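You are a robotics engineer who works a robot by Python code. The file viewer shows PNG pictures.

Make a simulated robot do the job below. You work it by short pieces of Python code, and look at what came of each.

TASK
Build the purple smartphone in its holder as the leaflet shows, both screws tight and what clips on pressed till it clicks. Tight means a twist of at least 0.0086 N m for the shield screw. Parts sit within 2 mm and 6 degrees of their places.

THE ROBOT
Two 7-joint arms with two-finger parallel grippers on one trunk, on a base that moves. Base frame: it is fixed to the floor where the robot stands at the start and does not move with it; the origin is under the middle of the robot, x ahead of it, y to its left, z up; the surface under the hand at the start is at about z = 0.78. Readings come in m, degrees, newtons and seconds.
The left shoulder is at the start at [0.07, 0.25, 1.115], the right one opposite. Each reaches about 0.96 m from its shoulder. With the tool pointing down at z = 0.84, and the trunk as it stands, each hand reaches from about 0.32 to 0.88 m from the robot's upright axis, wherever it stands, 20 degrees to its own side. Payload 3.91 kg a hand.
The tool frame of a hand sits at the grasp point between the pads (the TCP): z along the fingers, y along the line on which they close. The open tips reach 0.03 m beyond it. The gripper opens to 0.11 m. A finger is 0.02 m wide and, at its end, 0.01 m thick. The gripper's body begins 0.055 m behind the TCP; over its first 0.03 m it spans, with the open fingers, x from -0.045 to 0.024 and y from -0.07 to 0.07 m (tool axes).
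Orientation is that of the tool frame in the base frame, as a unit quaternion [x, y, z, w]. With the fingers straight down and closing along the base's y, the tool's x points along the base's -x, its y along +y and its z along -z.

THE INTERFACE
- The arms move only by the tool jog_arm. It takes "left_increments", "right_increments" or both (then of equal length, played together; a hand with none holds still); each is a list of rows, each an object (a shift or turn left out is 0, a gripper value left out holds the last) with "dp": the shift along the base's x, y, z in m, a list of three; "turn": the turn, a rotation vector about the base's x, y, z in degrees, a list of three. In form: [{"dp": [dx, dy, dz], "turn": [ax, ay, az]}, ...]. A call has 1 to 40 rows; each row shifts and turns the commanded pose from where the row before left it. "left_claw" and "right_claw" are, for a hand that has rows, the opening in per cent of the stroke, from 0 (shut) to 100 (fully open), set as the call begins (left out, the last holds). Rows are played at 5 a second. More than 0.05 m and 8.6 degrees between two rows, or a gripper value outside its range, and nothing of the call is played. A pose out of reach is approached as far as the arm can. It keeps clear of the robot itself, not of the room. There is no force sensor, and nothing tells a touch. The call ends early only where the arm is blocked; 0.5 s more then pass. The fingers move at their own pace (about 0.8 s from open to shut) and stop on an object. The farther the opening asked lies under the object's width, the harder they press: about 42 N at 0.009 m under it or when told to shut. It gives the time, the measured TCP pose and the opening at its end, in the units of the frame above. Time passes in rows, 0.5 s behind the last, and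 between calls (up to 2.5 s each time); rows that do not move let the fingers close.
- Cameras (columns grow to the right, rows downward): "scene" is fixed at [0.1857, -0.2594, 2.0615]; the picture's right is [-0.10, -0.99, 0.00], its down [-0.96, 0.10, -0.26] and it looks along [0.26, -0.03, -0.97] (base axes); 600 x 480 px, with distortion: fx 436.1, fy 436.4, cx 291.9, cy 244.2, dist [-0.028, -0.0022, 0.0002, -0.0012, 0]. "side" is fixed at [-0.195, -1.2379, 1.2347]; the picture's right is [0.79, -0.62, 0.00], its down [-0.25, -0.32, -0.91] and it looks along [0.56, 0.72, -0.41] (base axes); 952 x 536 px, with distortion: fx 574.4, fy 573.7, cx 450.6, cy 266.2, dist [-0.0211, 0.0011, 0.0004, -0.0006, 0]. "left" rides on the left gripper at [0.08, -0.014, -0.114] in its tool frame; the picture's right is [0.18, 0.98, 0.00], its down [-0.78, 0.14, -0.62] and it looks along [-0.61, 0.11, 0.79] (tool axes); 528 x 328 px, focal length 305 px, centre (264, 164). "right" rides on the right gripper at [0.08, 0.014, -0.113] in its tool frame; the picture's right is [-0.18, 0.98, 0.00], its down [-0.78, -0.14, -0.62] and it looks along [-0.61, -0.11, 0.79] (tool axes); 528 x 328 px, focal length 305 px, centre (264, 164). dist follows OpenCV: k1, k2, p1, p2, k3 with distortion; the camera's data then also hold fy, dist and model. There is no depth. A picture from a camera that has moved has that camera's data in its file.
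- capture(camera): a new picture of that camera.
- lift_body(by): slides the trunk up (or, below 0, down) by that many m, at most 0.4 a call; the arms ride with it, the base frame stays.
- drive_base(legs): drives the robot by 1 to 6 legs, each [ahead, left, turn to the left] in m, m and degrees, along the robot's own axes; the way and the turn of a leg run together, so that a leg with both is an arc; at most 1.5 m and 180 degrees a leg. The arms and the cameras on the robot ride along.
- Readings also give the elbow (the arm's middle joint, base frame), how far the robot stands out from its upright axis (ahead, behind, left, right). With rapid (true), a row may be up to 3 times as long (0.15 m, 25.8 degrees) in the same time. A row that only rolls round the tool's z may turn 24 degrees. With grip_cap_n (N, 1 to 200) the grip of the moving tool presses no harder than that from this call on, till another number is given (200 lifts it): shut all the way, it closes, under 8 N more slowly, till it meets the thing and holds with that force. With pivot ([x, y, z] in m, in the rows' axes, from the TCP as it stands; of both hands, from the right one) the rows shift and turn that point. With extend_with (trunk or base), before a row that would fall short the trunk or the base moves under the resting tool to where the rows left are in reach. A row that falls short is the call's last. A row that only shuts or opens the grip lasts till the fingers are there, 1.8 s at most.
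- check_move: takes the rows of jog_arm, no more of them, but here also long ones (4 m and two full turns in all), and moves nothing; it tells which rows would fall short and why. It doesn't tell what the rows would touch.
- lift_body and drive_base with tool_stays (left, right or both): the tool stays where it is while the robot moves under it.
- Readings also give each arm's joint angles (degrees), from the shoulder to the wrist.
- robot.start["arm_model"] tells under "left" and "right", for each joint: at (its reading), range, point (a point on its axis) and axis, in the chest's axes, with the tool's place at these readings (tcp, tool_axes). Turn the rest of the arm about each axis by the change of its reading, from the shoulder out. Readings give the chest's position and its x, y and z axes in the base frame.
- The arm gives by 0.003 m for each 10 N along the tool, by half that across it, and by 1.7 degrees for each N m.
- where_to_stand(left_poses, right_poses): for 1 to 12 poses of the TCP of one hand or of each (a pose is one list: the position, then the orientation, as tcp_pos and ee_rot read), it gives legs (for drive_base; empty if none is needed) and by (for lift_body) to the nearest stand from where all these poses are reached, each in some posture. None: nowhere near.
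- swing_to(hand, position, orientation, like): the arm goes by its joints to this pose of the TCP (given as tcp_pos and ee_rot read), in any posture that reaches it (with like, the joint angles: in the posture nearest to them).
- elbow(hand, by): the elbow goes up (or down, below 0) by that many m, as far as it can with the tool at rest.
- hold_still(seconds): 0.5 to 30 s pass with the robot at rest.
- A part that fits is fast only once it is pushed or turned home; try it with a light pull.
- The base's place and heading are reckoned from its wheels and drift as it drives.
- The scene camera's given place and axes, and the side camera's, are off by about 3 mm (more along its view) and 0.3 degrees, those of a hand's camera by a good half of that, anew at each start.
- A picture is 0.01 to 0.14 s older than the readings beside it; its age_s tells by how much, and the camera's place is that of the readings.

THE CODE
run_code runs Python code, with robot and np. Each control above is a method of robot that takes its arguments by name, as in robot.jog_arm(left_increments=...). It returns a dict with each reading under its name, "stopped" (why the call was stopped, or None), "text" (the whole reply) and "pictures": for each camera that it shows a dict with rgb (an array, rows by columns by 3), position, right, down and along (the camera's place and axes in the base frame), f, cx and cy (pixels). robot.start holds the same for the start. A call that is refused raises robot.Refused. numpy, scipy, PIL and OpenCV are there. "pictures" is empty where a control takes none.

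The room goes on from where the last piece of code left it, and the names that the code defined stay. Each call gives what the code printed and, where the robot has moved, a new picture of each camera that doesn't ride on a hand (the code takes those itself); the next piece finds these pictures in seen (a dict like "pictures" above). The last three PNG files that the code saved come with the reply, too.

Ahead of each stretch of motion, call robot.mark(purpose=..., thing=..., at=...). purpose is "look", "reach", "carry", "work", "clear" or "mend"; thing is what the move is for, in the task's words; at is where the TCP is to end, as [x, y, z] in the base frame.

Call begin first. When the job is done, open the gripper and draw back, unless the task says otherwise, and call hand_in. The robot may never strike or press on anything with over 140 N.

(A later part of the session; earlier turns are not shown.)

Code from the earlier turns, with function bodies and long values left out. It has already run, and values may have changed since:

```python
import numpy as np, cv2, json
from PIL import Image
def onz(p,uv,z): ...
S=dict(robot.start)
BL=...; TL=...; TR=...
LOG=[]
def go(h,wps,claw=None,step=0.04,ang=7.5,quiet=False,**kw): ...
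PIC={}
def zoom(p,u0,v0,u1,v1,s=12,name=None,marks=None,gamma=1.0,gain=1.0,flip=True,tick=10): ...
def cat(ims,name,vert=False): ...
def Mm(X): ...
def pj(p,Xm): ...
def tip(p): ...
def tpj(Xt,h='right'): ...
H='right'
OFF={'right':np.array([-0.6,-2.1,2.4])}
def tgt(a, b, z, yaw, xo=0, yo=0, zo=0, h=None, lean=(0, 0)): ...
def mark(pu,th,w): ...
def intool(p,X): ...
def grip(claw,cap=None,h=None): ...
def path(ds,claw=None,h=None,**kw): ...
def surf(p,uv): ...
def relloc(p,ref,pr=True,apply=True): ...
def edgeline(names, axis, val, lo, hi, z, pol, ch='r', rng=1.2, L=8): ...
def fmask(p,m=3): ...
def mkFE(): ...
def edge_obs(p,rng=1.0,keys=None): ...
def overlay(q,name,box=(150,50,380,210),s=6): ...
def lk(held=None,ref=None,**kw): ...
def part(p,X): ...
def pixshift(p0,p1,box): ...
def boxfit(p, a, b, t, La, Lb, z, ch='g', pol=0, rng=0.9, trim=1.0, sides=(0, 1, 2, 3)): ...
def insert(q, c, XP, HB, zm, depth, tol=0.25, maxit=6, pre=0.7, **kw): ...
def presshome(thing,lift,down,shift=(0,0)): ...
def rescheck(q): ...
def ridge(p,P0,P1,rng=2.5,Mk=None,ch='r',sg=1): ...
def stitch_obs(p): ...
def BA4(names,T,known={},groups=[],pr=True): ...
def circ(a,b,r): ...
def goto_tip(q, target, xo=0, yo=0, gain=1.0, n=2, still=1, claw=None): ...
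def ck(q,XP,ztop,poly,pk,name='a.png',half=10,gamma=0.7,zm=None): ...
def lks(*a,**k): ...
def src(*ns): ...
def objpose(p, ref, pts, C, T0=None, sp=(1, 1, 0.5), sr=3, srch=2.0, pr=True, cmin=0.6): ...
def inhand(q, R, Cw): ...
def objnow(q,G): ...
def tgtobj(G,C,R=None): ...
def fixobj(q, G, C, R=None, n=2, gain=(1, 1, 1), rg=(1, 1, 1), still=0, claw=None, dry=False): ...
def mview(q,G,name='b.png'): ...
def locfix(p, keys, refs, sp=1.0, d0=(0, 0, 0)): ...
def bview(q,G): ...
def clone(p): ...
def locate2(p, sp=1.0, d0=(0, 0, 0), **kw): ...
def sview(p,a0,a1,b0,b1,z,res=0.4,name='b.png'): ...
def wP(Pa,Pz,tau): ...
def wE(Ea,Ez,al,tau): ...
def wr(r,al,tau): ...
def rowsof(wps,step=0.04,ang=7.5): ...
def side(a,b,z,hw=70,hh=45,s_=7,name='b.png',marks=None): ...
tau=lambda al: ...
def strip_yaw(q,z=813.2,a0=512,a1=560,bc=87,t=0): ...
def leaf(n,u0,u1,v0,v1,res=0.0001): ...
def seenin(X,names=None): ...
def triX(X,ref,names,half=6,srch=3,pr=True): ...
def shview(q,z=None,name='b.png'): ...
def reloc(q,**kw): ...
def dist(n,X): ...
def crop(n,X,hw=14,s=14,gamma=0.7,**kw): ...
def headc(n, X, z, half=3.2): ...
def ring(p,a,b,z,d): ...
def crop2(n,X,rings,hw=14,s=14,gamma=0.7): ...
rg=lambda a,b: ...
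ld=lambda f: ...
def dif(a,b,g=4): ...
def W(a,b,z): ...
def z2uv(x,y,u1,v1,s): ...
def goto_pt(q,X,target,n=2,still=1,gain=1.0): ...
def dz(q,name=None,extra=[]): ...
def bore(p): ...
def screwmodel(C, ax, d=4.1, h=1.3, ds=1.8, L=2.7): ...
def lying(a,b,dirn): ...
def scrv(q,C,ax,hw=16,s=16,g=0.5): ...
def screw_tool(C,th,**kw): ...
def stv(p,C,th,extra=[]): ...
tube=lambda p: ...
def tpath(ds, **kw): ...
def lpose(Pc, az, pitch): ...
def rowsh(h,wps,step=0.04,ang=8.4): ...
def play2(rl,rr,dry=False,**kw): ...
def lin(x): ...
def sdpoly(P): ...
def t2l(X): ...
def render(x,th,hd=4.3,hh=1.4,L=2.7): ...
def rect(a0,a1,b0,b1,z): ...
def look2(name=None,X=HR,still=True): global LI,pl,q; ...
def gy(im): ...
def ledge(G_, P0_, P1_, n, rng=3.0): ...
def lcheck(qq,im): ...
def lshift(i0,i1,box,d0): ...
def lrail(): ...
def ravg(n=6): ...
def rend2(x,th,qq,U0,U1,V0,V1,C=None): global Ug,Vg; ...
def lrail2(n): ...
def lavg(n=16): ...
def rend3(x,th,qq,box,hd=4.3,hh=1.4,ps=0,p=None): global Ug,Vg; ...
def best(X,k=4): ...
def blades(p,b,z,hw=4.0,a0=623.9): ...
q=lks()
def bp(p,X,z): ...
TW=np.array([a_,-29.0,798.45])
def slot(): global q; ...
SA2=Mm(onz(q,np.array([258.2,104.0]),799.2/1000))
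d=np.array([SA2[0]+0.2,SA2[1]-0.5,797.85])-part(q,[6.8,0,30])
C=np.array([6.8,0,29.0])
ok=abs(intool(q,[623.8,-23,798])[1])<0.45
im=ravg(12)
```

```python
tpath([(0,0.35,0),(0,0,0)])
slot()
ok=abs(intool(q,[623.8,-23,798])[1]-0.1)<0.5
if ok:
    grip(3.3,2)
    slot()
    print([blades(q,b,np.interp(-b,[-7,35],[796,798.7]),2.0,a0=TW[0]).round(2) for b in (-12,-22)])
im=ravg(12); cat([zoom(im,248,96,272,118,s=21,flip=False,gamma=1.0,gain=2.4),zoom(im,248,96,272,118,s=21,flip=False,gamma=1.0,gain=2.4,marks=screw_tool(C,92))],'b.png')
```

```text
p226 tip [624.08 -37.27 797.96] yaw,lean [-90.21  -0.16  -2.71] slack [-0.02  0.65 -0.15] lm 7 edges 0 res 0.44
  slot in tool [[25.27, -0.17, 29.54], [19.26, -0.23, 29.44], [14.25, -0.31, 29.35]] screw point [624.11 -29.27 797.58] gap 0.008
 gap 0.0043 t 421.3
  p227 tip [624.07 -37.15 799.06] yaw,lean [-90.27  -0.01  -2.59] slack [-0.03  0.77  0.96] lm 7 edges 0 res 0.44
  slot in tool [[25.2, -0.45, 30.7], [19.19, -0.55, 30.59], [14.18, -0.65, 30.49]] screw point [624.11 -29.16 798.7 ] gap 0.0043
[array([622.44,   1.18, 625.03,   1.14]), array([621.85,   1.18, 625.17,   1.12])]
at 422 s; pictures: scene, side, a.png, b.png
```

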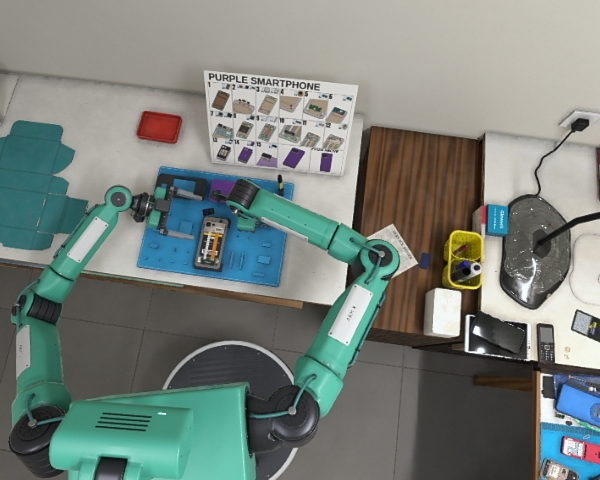

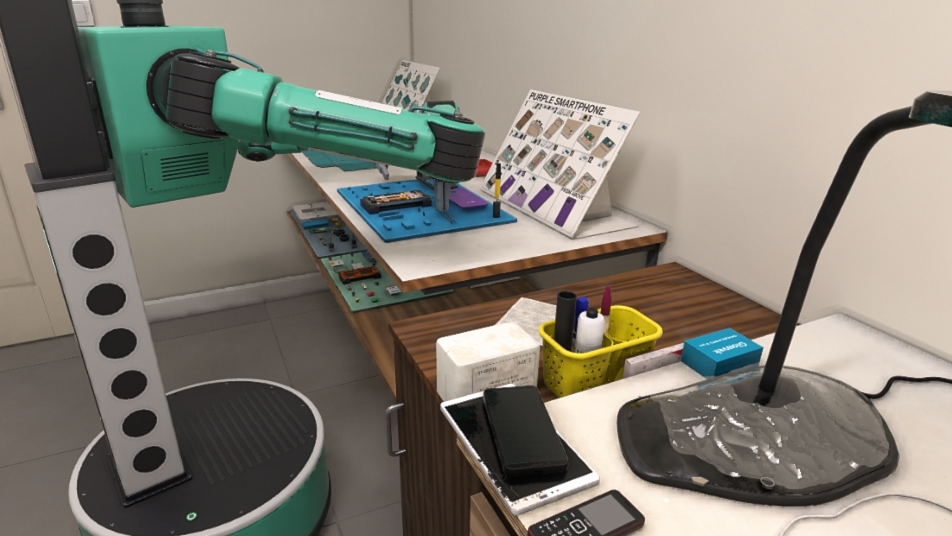

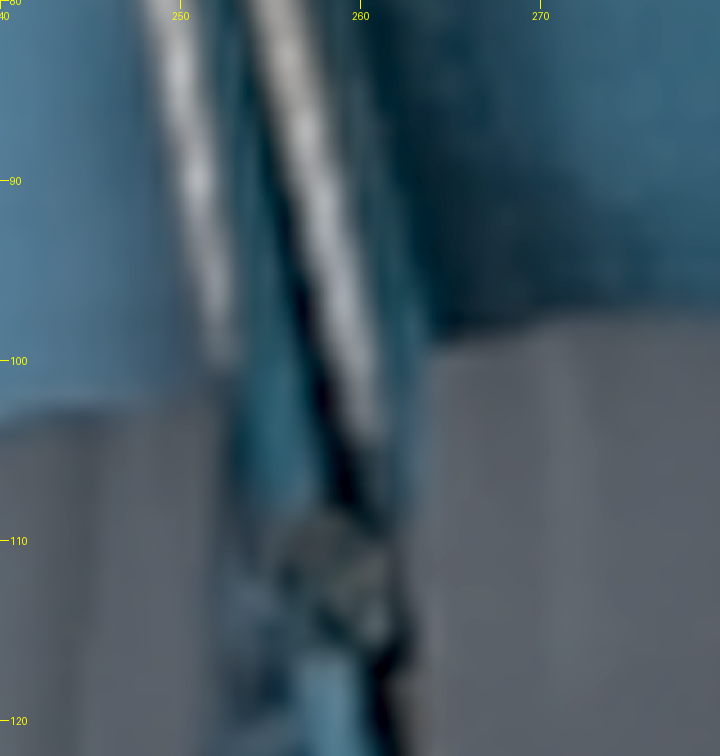

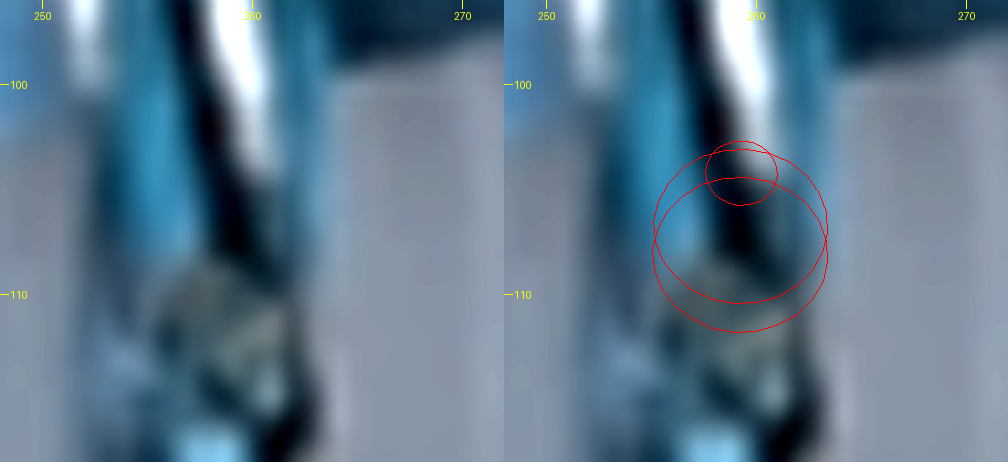

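```python
im=ravg(30)
cat([zoom(im,247,100,271,124,s=21,flip=False,gamma=1.0,gain=2.6),zoom(im,229,80,289,140,s=8,flip=False,gamma=0.7,gain=1.3)],'a.png')
# fingertip shape as the left camera saw it earlier
cat([zoom(PIC['l4'],243,44,288,70,s=12),zoom(PIC['l1'],222,66,277,100,s=9)],'b.png')
print([ (n,PIC[n]['gap']) for n in PIC if n[0]=='p' and PIC[n].get('gap',0)>0.03][:10])
```

```text
[('p67', 0.04), ('p68', 0.0359), ('p69', 0.0314), ('p70', 0.0314), ('p71', 0.0314), ('p72', 0.0314), ('p73', 0.0342), ('p96', 0.0797), ('p97', 0.0771), ('p98', 0.0712)]
at 422 s; pictures: a.png, b.png
```

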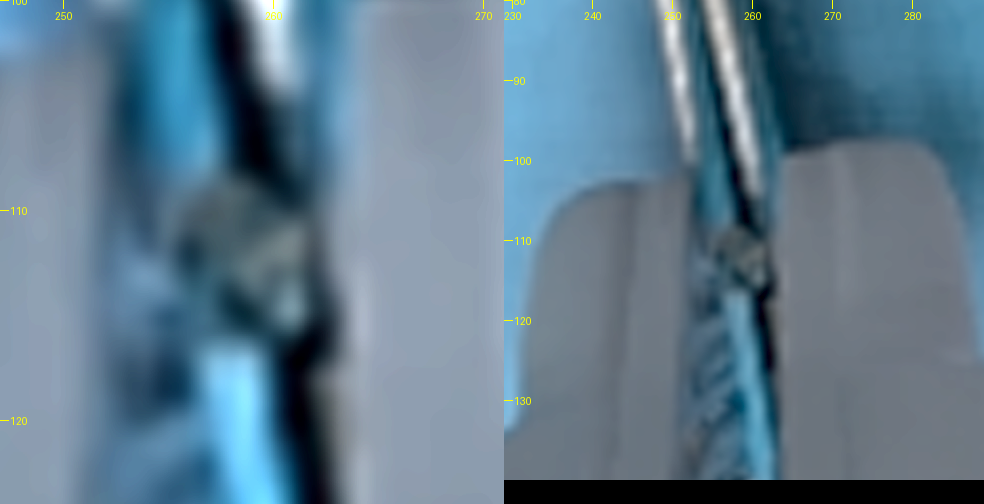

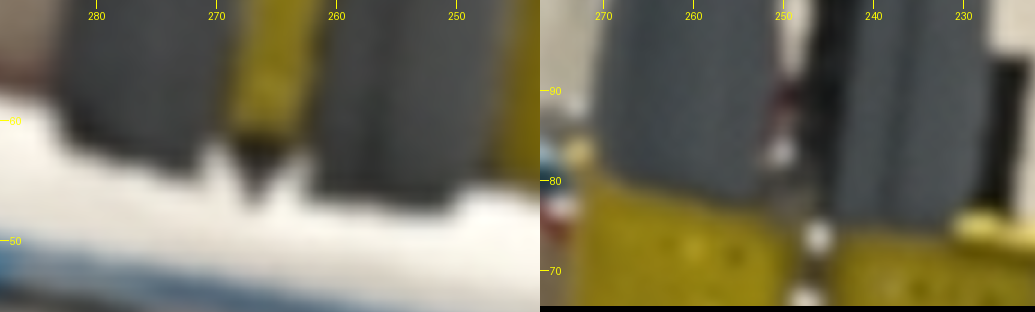

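```python
tpath([(0,0,1.5),(0,0,1.5),(0,0,2),(0,0,0)])
slot()
print([blades(q,b,np.interp(-b,[-7,35],[796,798.7]),2.0,a0=TW[0]).round(2) for b in (-12,-22)])
im=ravg(20)
cat([zoom(im,247,96,271,120,s=21,flip=False,gamma=1.0,gain=2.6),zoom(im,229,80,289,140,s=8,flip=False,gamma=0.7,gain=1.3)],'b.png')
```

```text
p228 tip [623.89 -37.47 802.31] yaw,lean [-90.23   0.09  -2.42] slack [-0.21  0.45 -0.8 ] lm 7 edges 0 res 0.43
  slot in tool [[25.66, 0.06, 34.01], [19.65, 0.01, 33.88], [14.64, -0.07, 33.77]] screw point [623.92 -29.48 801.97] gap 0.0043
[array([622.77,   1.16, 625.37,   1.2 ]), array([622.26,   1.44, 625.59,   1.28])]
at 423 s; pictures: scene, side, a.png, b.png
```

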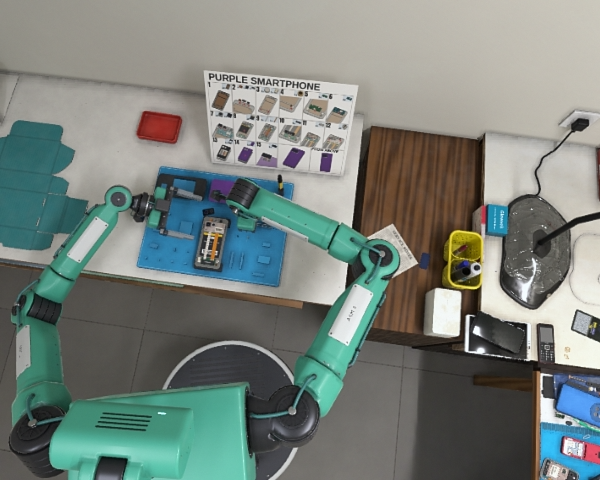

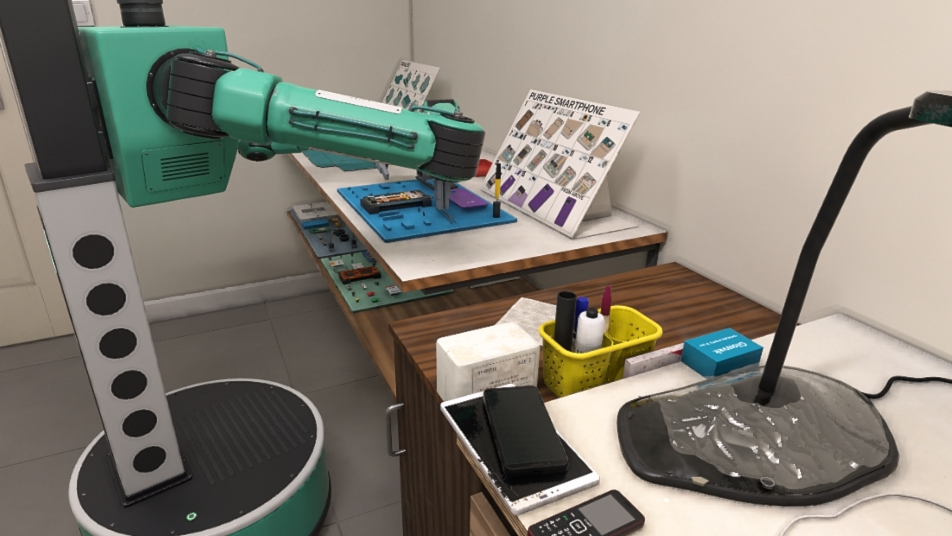

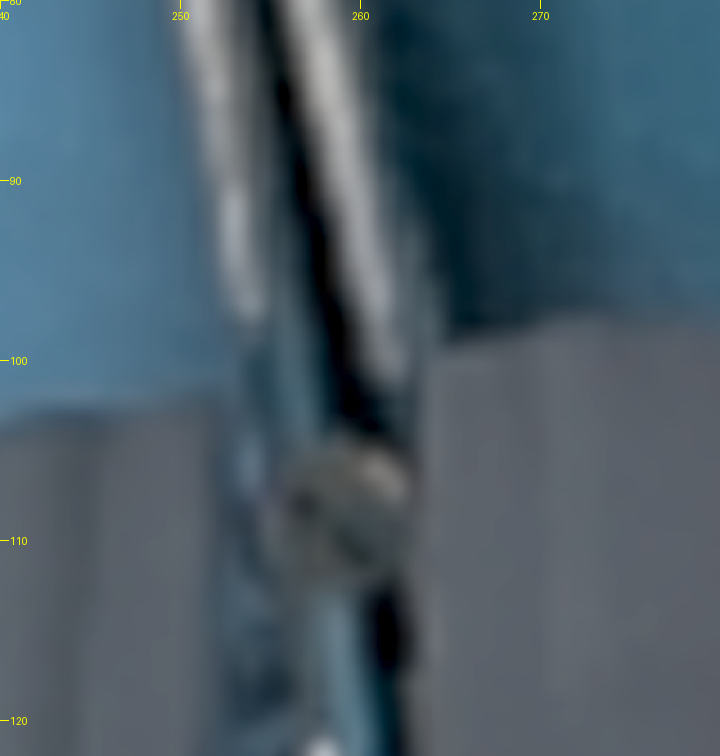

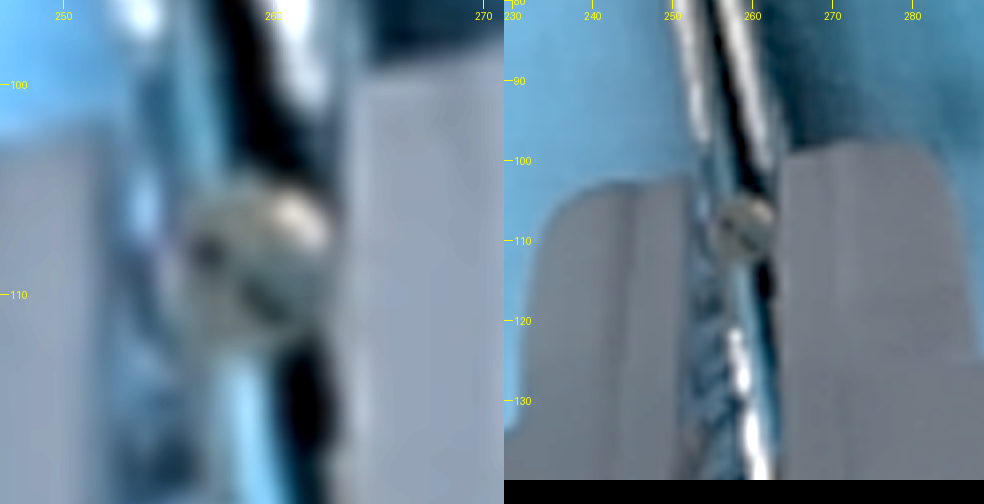

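```python
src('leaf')
XB=np.array([579.0,-26.05,799.0]); ns=seenin(XB)
el=[(n,round(float(np.degrees(np.arcsin((Mm(PIC[n]['position'])-XB)[2]/np.linalg.norm(Mm(PIC[n]['position'])-XB)))),0),round(float(np.linalg.norm(Mm(PIC[n]['position'])-XB)))) for n in ns]
el.sort(key=lambda t:t[1]); print(el[:25]); print([n for n in PIC if n[0]=='L'])
cat([crop(n,XB,hw=9,s=14,gamma=1.0) for n,_,_ in el[:5]],'a.png')
ns=[n for n in PIC if n[0]=='p' and 170<=int(n[1:])<=202 and np.linalg.norm(tip(PIC[n])[:2]-[579,0])<45]; print([(n,PIC[n]['gap'],tip(PIC[n]).round(1).tolist()) for n in ['p%d'%i for i in range(167,203)] if n in PIC])
```

```text
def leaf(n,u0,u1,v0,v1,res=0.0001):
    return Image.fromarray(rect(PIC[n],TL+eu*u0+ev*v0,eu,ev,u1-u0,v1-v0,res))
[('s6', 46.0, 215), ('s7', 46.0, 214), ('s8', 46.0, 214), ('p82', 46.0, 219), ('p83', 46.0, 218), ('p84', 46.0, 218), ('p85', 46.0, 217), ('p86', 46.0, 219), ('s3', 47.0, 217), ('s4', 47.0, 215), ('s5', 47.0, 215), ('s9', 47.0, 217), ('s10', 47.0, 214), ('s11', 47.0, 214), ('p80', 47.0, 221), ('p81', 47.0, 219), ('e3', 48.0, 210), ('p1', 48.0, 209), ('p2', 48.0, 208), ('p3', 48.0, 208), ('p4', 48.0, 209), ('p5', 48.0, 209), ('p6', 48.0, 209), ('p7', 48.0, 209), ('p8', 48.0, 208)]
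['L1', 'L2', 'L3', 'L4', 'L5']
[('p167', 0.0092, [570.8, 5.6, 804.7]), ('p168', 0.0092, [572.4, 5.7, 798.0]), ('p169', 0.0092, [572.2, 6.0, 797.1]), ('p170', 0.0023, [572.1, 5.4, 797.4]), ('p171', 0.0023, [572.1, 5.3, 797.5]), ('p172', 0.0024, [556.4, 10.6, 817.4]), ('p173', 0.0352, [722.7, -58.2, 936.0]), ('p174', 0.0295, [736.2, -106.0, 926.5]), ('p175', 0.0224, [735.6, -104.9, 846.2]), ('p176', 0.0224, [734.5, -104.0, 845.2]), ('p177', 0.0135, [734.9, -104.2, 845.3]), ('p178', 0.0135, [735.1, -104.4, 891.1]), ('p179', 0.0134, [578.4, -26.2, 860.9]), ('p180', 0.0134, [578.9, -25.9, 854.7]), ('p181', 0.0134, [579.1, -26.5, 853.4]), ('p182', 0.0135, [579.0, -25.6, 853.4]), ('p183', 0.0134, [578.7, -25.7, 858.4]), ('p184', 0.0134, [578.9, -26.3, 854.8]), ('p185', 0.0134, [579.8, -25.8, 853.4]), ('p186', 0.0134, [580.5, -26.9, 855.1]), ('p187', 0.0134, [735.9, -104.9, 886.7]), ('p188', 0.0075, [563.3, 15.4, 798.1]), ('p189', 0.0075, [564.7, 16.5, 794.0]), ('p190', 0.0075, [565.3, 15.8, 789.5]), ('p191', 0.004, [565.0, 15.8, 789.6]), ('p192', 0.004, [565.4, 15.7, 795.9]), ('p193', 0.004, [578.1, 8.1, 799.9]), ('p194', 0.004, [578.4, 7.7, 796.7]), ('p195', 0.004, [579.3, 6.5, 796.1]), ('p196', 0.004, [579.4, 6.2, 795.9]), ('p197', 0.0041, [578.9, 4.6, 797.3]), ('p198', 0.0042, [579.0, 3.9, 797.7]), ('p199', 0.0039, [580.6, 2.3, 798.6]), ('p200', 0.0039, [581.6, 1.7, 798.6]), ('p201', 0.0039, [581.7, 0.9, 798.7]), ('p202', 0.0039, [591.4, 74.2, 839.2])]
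at 423 s; pictures: a.png
```

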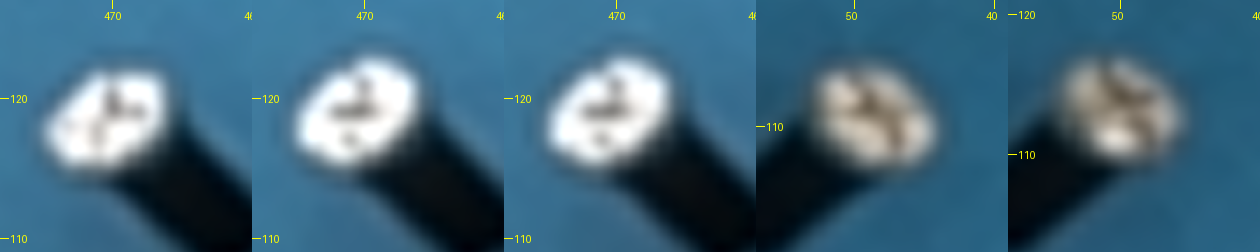

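```python
print(np.linalg.norm(TR-TL),np.linalg.norm(BL-TL))
W_=np.linalg.norm(TR-TL); H_=np.linalg.norm(BL-TL)
cat([leaf(n,0,W_,0,H_,0.0007) for n in ('L3','L4')],'a.png')
cat([leaf(n,W_*0.81,W_*1.0,H_*0.39,H_*0.70,0.00013) for n in ('L2','L4')],'b.png')
XL_=[564.5,22,790.9]
out=[]
for n in ('p172','p188','p189','p190','p192'):
    out.append(zoom(PIC[n],245,85,275,120,s=8,flip=False,gamma=0.7,gain=1.3))
cat(out,'c.png')
```

```text
0.4211889124846475 0.30180591445496896
at 423 s; pictures: a.png, b.png, c.png
```

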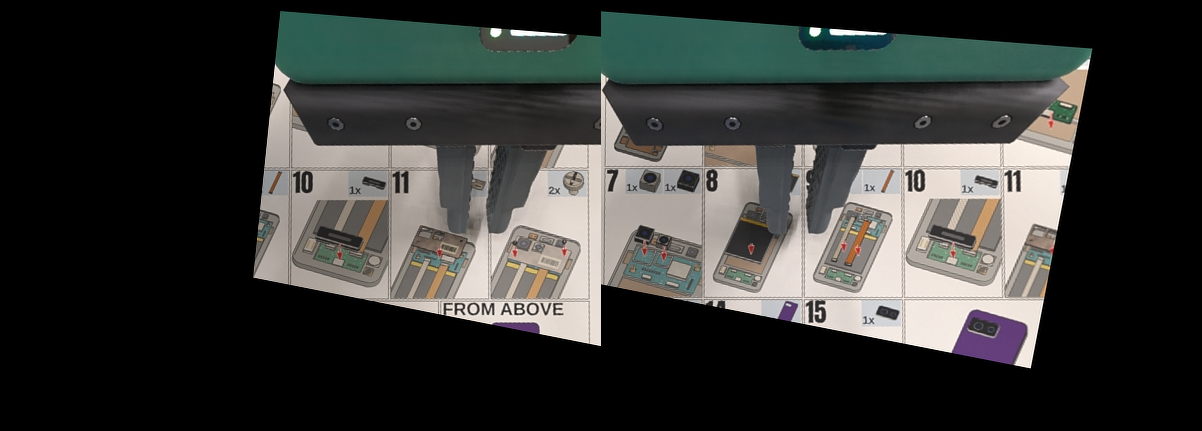

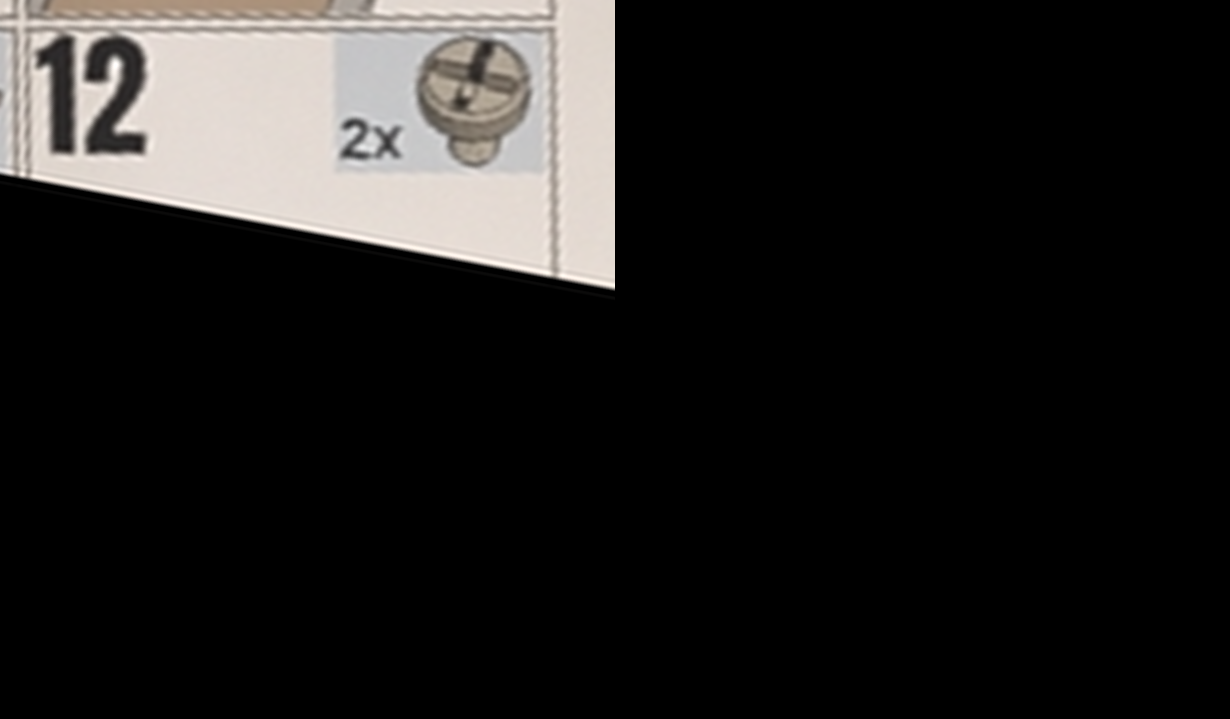

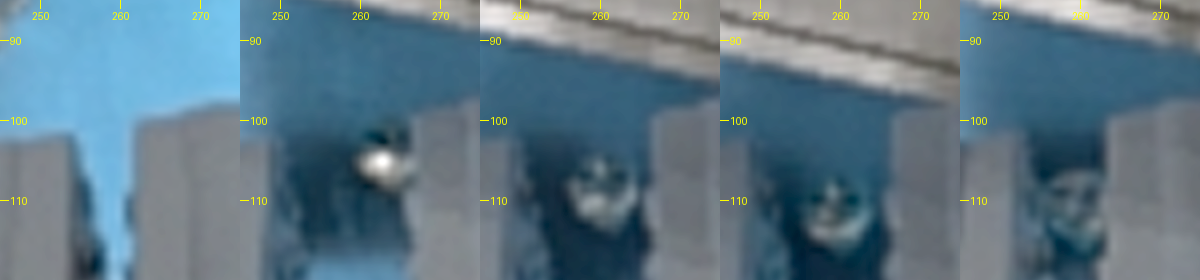

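```python
p=PIC['l6']
cat([zoom(p,345,115,405,185,s=8,gamma=0.6,gain=1.3),zoom(p,110,80,170,150,s=8,gamma=0.6,gain=1.3)],'a.png')
p=PIC['p96']; t_=tpj([[10,40,30],[-10,40,30],[10,-40,30],[-10,-40,30]]); print(t_.round(1))
def pb(s,g): return tpj([[10,s*g/2,30],[-10,s*g/2,30],[-10,s*g/2,10],[10,s*g/2,10]])
cat([zoom(p,150,85,210,155,s=8,flip=False,gamma=0.6,gain=1.3,marks=[pb(-1,79.7)]),zoom(p,305,75,365,145,s=8,flip=False,gamma=0.6,gain=1.3,marks=[pb(1,79.7)])],'b.png')
print(robot.start['text'][:1500])
```

```text
[[337.   87.9]
 [338.3 122.3]
 [183.6 113.5]
 [195.6 144.4]]
clock: 0.0
left_tcp_pos: [0.6191, 0.2477, 1.1101]
left_ee_rot: [0.001, 1.0, 0.0, -0.001]
left_finger_gap: 0.1102
left_joint angles: [93.8, 40.1, -67.1, 89.3, 92.8, -115.3, 50.4]
left_elbow: [0.3856, 0.4933, 1.1424]
right_tcp_pos: [0.456, -0.2982, 1.0623]
right_ee_rot: [0.0, 1.0, 0.001, -0.001]
right_finger_gap: 0.1101
right_joint angles: [81.2, 59.9, -55.2, 122.0, -79.0, 115.2, -116.9]
right_elbow: [0.2853, -0.5881, 1.0933]
trunk travel left (down, up): [-0.55, 0.39]
robot x, y, heading: [-0.0026, -0.0034, -0.0]
stands out: [0.677, 0.29, 0.578, 0.671]
chest position: [0.0046, -0.0005, 1.1149]
chest axes: [[1.0, 0.0, -0.0038], [0.0, 1.0, 0.0003], [0.0038, -0.0003, 1.0]]
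at 423 s; pictures: a.png, b.png
```

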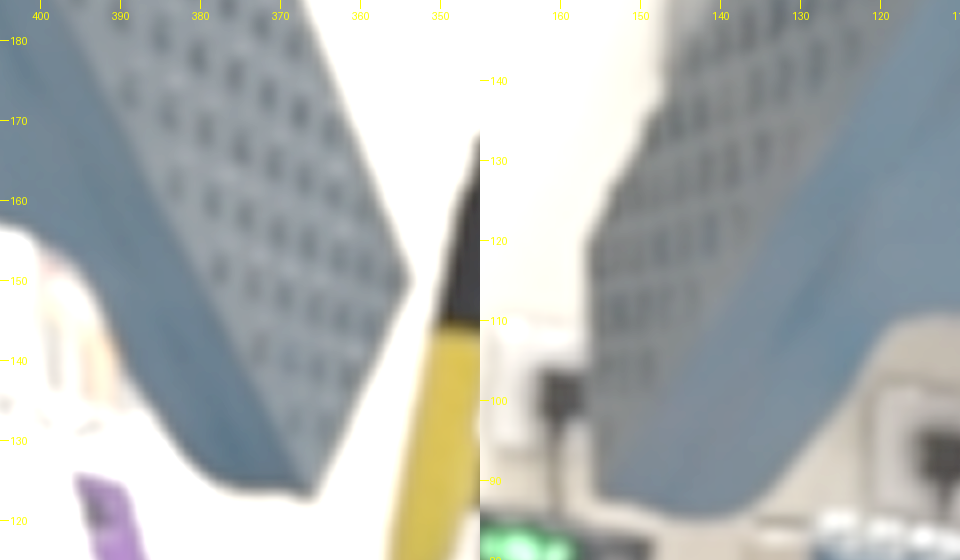

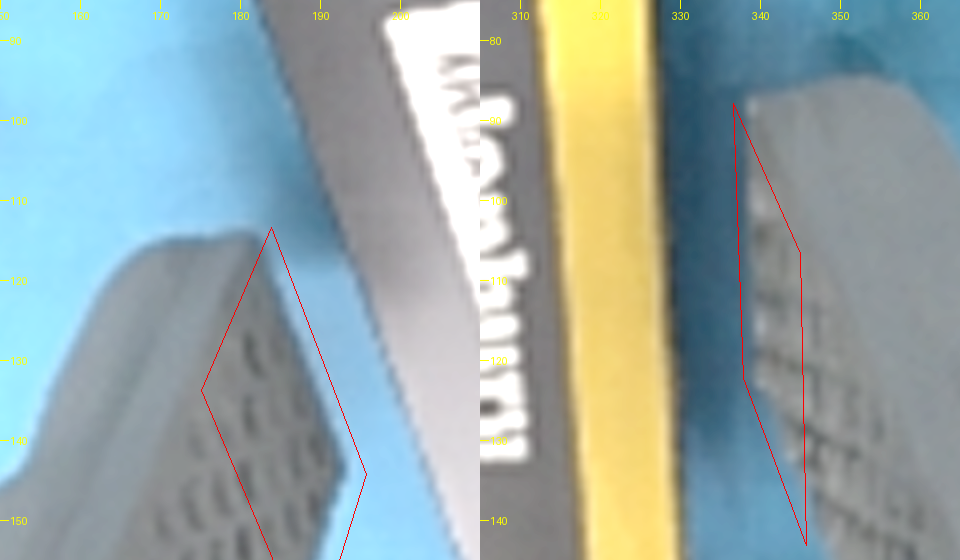

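```python
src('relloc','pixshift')
for e in LOG[-16:]: print(e[0],Mm(e[1]).round(2),(Mm(e[3])-Mm(e[1])).round(1),(e[4]*e[2].inv()).as_rotvec(degrees=True).round(2),e[5],e[6])
for n in ['p%d'%i for i in range(216,229)]:
    p=PIC[n]; print(n,p['gap'],tip(p).round(2),{k:(uv).round(1).tolist() for k,X,uv,c in p['lo'] if k in('lark','rc1','rc2','tA','scr2')})
```

```text
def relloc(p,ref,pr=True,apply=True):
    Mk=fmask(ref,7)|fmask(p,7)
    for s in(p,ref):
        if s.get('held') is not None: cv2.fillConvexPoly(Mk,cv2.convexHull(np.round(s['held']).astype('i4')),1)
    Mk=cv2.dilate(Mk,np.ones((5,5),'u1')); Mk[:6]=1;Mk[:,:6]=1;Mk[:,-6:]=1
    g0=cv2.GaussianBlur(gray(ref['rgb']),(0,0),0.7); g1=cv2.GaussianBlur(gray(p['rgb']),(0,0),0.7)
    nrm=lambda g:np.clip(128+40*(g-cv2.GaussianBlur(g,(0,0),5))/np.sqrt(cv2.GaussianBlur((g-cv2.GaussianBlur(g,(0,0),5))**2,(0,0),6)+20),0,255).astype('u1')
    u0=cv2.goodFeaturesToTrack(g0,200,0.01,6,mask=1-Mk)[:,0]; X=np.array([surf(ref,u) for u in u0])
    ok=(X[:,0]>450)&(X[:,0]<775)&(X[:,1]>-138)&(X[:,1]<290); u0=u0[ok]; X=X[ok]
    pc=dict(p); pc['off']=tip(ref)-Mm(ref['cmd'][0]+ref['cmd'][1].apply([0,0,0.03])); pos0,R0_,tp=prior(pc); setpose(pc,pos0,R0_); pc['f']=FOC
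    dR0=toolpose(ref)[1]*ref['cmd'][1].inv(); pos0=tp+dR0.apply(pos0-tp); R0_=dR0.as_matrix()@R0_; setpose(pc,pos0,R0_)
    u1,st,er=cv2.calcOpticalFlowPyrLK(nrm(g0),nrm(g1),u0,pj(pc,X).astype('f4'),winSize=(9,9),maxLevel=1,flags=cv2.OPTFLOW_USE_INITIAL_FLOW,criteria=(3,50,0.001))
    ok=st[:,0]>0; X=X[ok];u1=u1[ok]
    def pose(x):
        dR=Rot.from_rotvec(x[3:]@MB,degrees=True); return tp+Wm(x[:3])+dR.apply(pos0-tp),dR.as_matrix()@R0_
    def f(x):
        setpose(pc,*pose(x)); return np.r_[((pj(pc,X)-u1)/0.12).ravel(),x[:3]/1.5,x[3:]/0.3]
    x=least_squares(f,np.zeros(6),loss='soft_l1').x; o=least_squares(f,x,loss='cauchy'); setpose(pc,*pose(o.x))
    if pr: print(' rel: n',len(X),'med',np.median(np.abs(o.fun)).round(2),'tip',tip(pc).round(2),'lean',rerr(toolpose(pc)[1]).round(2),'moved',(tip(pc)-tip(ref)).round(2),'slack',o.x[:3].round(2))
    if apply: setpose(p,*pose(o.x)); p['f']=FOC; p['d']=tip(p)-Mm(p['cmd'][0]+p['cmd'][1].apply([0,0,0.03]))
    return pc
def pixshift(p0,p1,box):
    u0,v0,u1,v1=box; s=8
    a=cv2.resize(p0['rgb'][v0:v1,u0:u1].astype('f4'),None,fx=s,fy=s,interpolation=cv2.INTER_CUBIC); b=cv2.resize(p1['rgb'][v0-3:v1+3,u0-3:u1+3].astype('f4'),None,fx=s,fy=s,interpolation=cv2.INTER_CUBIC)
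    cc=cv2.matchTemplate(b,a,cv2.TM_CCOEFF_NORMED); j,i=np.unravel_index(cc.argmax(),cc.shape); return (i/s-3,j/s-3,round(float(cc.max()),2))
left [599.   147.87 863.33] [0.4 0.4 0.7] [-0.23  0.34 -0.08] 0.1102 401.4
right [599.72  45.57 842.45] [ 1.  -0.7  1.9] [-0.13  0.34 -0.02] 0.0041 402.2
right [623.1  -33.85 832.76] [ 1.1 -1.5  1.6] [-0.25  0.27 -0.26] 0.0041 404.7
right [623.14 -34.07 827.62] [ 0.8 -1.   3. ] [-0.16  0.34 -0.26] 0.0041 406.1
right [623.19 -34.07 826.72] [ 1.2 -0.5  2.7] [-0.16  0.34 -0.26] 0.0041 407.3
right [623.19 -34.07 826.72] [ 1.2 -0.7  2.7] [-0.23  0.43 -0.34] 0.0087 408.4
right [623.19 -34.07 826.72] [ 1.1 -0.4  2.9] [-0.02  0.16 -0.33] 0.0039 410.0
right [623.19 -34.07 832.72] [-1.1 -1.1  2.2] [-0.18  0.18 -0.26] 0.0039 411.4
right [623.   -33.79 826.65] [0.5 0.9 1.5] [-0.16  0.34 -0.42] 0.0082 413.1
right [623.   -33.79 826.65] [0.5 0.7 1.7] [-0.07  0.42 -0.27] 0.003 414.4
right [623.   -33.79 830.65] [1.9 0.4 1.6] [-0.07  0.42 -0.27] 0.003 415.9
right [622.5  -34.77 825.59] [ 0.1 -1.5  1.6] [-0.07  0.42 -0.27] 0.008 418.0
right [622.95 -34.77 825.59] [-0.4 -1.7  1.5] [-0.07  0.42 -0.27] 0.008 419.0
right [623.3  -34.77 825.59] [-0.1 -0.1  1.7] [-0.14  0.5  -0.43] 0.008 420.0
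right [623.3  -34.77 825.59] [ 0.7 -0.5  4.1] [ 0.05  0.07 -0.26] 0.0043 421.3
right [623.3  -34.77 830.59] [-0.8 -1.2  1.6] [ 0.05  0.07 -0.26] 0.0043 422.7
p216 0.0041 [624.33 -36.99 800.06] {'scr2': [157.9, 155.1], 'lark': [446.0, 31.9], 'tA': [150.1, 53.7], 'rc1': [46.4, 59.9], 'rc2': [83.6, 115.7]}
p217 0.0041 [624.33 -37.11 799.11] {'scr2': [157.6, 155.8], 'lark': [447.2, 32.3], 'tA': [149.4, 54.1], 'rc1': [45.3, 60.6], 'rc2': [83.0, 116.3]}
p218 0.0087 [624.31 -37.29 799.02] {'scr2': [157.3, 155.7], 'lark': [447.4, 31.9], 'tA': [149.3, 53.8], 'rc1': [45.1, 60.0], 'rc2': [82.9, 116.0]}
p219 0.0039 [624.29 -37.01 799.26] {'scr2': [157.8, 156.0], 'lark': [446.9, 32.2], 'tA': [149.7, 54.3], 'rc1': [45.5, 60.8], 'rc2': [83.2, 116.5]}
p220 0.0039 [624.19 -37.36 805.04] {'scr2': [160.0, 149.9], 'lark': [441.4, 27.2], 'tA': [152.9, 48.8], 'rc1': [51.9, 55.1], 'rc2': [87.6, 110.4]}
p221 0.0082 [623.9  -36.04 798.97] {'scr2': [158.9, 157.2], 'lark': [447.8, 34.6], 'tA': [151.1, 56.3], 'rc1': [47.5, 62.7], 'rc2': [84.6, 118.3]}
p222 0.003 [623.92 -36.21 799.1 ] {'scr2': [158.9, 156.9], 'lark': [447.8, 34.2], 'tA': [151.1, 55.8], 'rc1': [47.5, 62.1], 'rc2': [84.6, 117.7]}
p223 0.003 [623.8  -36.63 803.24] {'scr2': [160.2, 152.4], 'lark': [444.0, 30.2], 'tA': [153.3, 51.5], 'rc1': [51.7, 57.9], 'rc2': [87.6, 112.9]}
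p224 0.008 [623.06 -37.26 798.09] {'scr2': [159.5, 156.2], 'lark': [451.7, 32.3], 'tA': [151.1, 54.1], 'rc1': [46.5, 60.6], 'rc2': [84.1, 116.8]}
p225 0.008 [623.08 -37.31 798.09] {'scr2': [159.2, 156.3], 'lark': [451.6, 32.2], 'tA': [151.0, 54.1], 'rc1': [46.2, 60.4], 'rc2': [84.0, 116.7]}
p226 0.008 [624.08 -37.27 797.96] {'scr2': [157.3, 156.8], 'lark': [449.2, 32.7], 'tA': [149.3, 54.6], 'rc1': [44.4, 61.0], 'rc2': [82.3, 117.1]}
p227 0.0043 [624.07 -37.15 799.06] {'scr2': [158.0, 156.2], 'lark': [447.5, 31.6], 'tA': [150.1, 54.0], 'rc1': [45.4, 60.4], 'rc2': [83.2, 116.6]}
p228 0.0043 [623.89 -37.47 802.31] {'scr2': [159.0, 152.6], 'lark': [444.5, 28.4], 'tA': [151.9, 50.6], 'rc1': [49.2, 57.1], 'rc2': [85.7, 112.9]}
at 423 s; pictures: none, as the robot has not moved
```

```python
SA2=Mm(onz(q,np.array([259.2,108.5]),799.4/1000)); print(SA2,OFF[H])
OFF_90=OFF[H].copy(); q_90=q
w0=tgt(SA2[0],SA2[1],804.5,-100,xo=6.0,lean=(0,-2))
OFF[H]=np.array([0.0,0.0,1.8])
w=tgt(SA2[0],SA2[1],803.0,-180,xo=6.0); mark('mend','screw',w)
go(H,[w0,w],claw=8.0,ang=12,grip_cap_n=30) if False else go(H,[w0,w],claw=8.0,grip_cap_n=30)
q=lks(sp=1.5)
print([(k,np.round((Mm(onz(q,uv,X[2]/1000))-X)[:2],2)) for k,X,uv,c in q['lo']])
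Image.fromarray(q['rgb']).resize((1056,656),Image.BICUBIC).save('a.png')
im=ravg(20); zoom(im,239,85,279,120,s=24,flip=False,gamma=0.8,gain=1.3,name='b.png')
```

```text
[623.3492 -33.2608 799.4   ] [ 0.8 -2.1  2.5]
right t 426.2 pos [ 0.5918 -0.1804  0.8324] err mm [ 0.2 -0.8  1.2] rot err [ 0.48  0.17 -0.34] gap 0.0083 stopped None
  p229 tip [617.5  -33.94 803.98] yaw,lean [179.92   0.04   0.13] slack [ 0.15 -0.68  0.98] lm 6 edges 24 res 0.36
[('lensB', array([ 0.08, -0.35])), ('lensS', array([-0.19, -0.28])), ('sens', array([-0.23,  0.11])), ('earp', array([0.19, 0.19])), ('fcam', array([0.11, 0.01])), ('tw0', array([-0.68, -0.34]))]
at 427 s; pictures: scene, side, a.png, b.png
```

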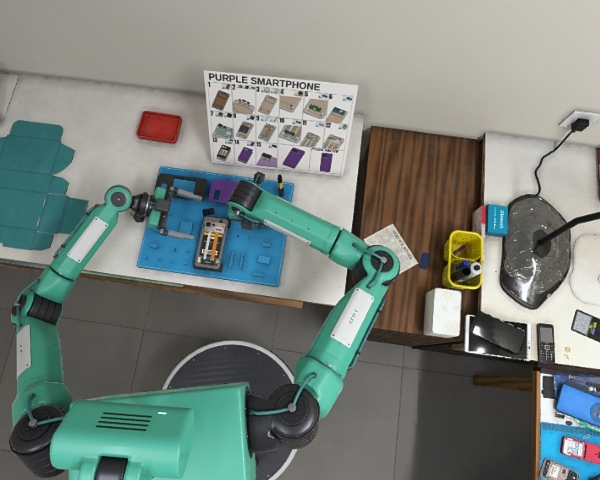

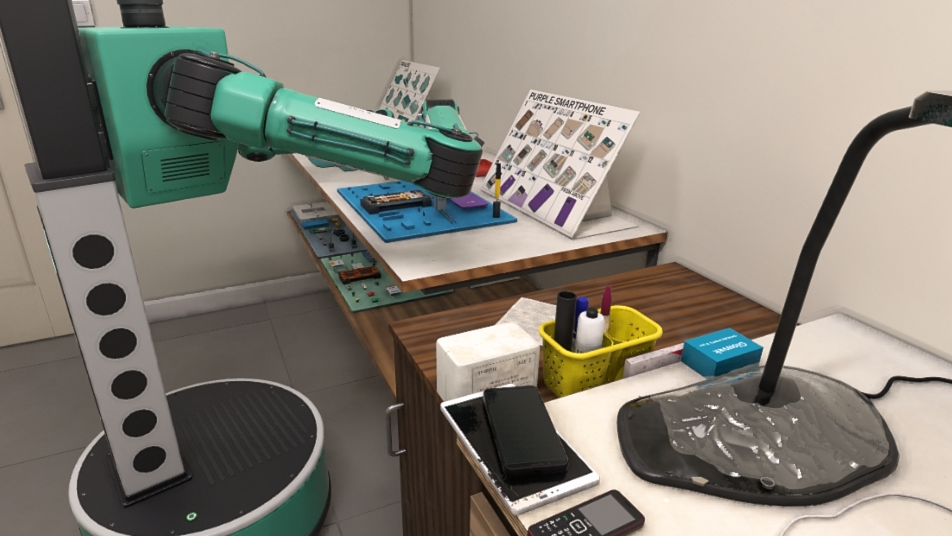

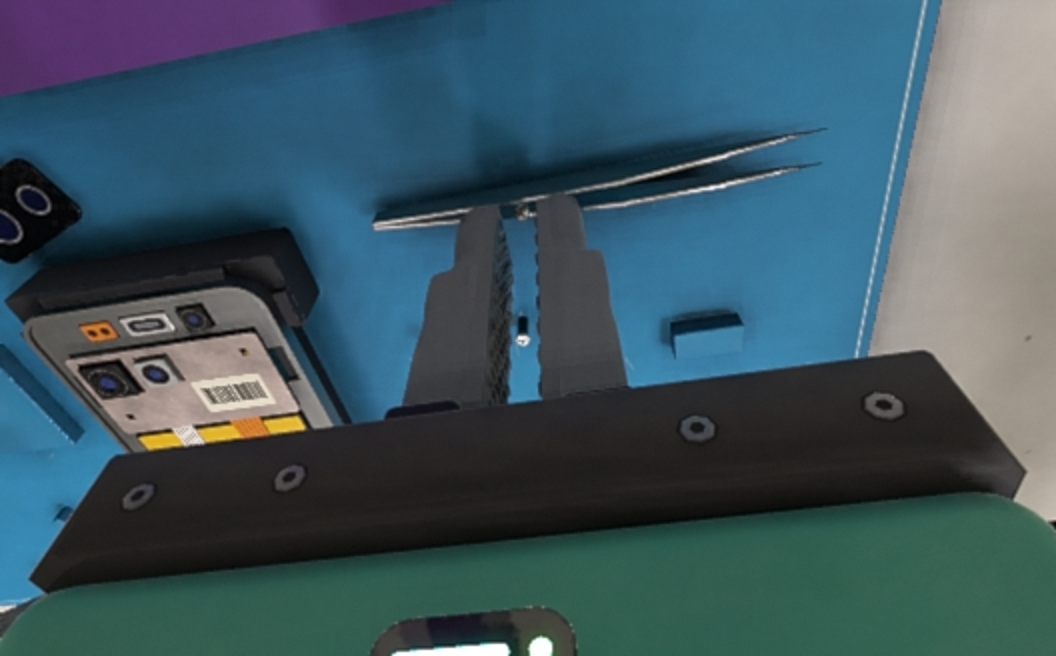

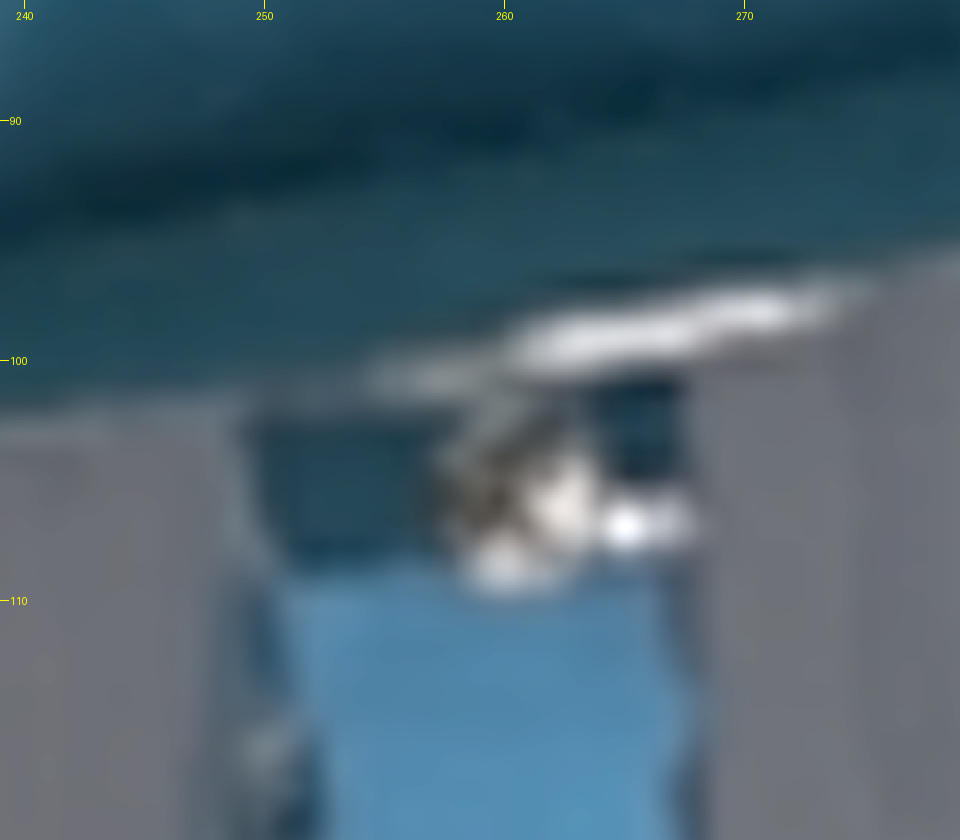

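```python
SA3=Mm(onz(q,np.array([260.5,105.4]),799.4/1000)); print(SA3,intool(q,SA3).round(2))
for uv in ([265,99.0],[265,107.0],[261.3,169.8]): print(uv,Mm(onz(q,np.array(uv),0.7986 if uv[1]<150 else 0.7995)).round(2))
OFF[H]=OFF[H]+[0.15,-0.68,0.98]; q0=q
d=np.array([SA3[0],SA3[1],798.75])-part(q,[6.0,0,30]); print(d)
path([tuple(d*[0.6,0.6,0.45]),tuple(d*[0.4,0.4,0.35]),tuple(d*[0,0,0.2]),(0,0,0)])
def lkt():
    global q,im
    q=lks(); relloc(q,q0); print('  gap',S['right_finger_gap'],'meas',(Mm(q['tcp'])-Mm(q['cmd'][0])).round(1),'screw in tool',intool(q,SA3).round(2))
    im=ravg(16); zoom(im,239,90,279,122,s=24,flip=False,gamma=0.7,gain=1.3,name='b.png',marks=[pj(q,SA3)])
lkt()
```

```text
[622.5539 -34.1953 799.4   ] [ 5.05  0.26 34.58]
[265, 99.0] [625.4  -37.15 798.6 ]
[265, 107.0] [620.78 -36.32 798.6 ]
[261.3, 169.8] [579.06 -26.38 799.5 ]
[-0.9425 -0.2478 -5.2354]
  p230 tip [616.24 -34.26 799.13] yaw,lean [179.89  -0.05   0.22] slack [-0.31 -0.07  0.38] lm 6 edges 24 res 0.49
 rel: n 132 med 1.1 tip [616.4  -34.29 799.37] lean [179.96   0.14   0.09] moved [-1.1  -0.35 -4.61] slack [-0.15 -0.11  0.62]
  gap 0.0083 meas [ 0.9 -1.5  2.2] screw in tool [ 6.15 -0.1  29.98]
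at 428 s; pictures: scene, side, b.png
```

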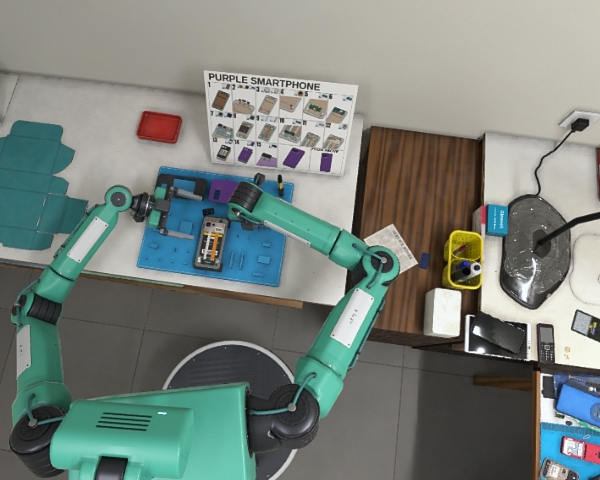

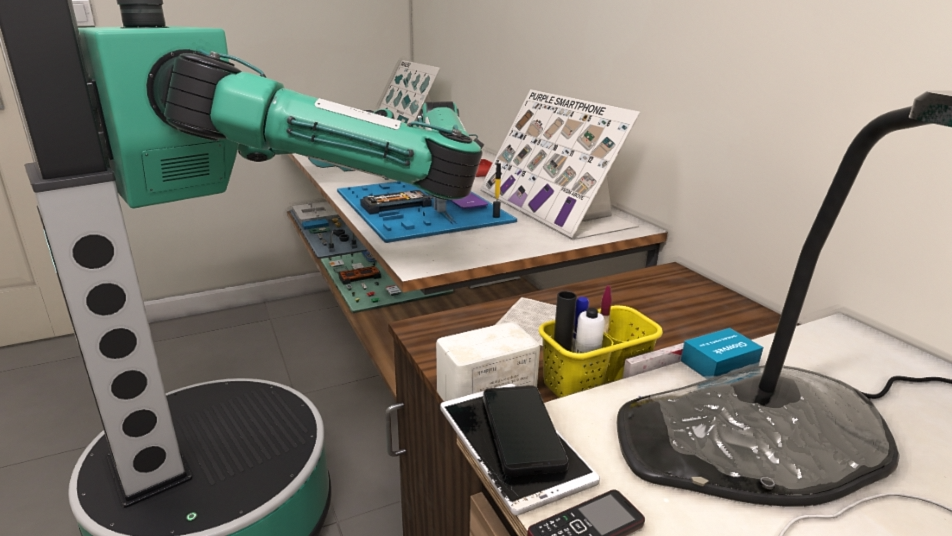

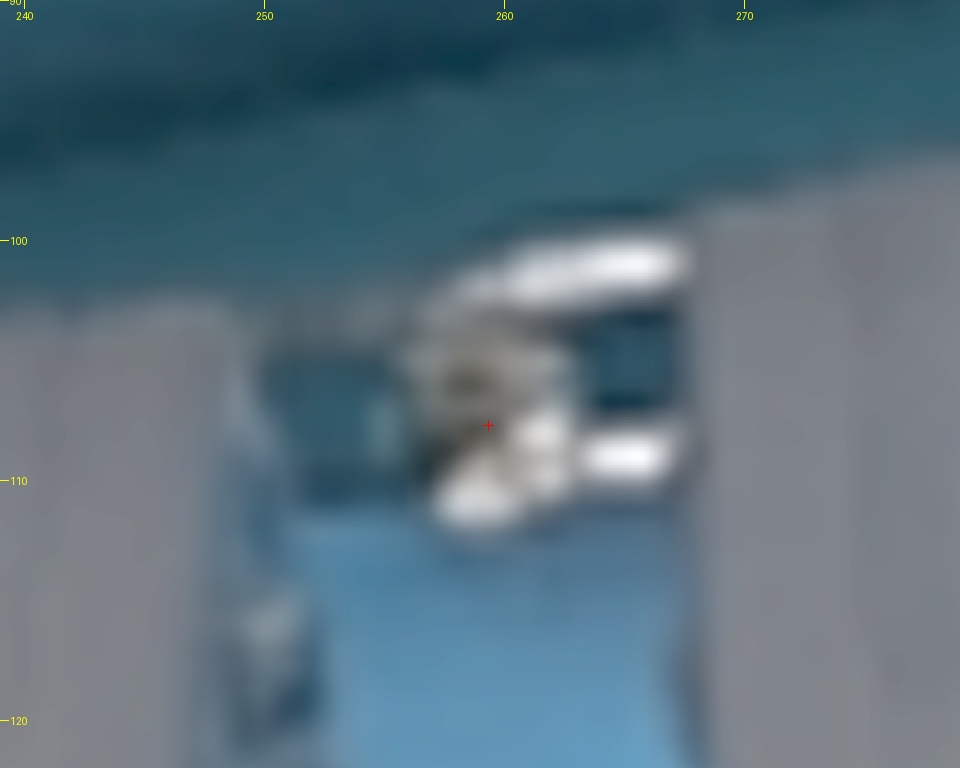

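```python
q1=q
path([(0,0,-0.35),(0,0,-0.35),(0,0,0)])
lkt(); relloc(q,q1,apply=False)
```

```text
p231 tip [616.25 -34.4  798.32] yaw,lean [179.91  -0.06   0.22] slack [-0.31 -0.21  0.28] lm 6 edges 23 res 0.38
 rel: n 132 med 1.02 tip [616.37 -34.41 798.57] lean [179.96   0.16   0.07] moved [-1.13 -0.47 -5.41] slack [-0.18 -0.22  0.53]
  gap 0.0083 meas [ 1.1 -1.4  2.7] screw in tool [ 6.19 -0.22 29.19]
 rel: n 126 med 0.76 tip [616.45 -34.49 798.73] lean [179.98   0.15   0.03] moved [ 0.05 -0.2  -0.64] slack [ 0.05 -0.2   0.06]
at 430 s; pictures: scene, side, b.png
```

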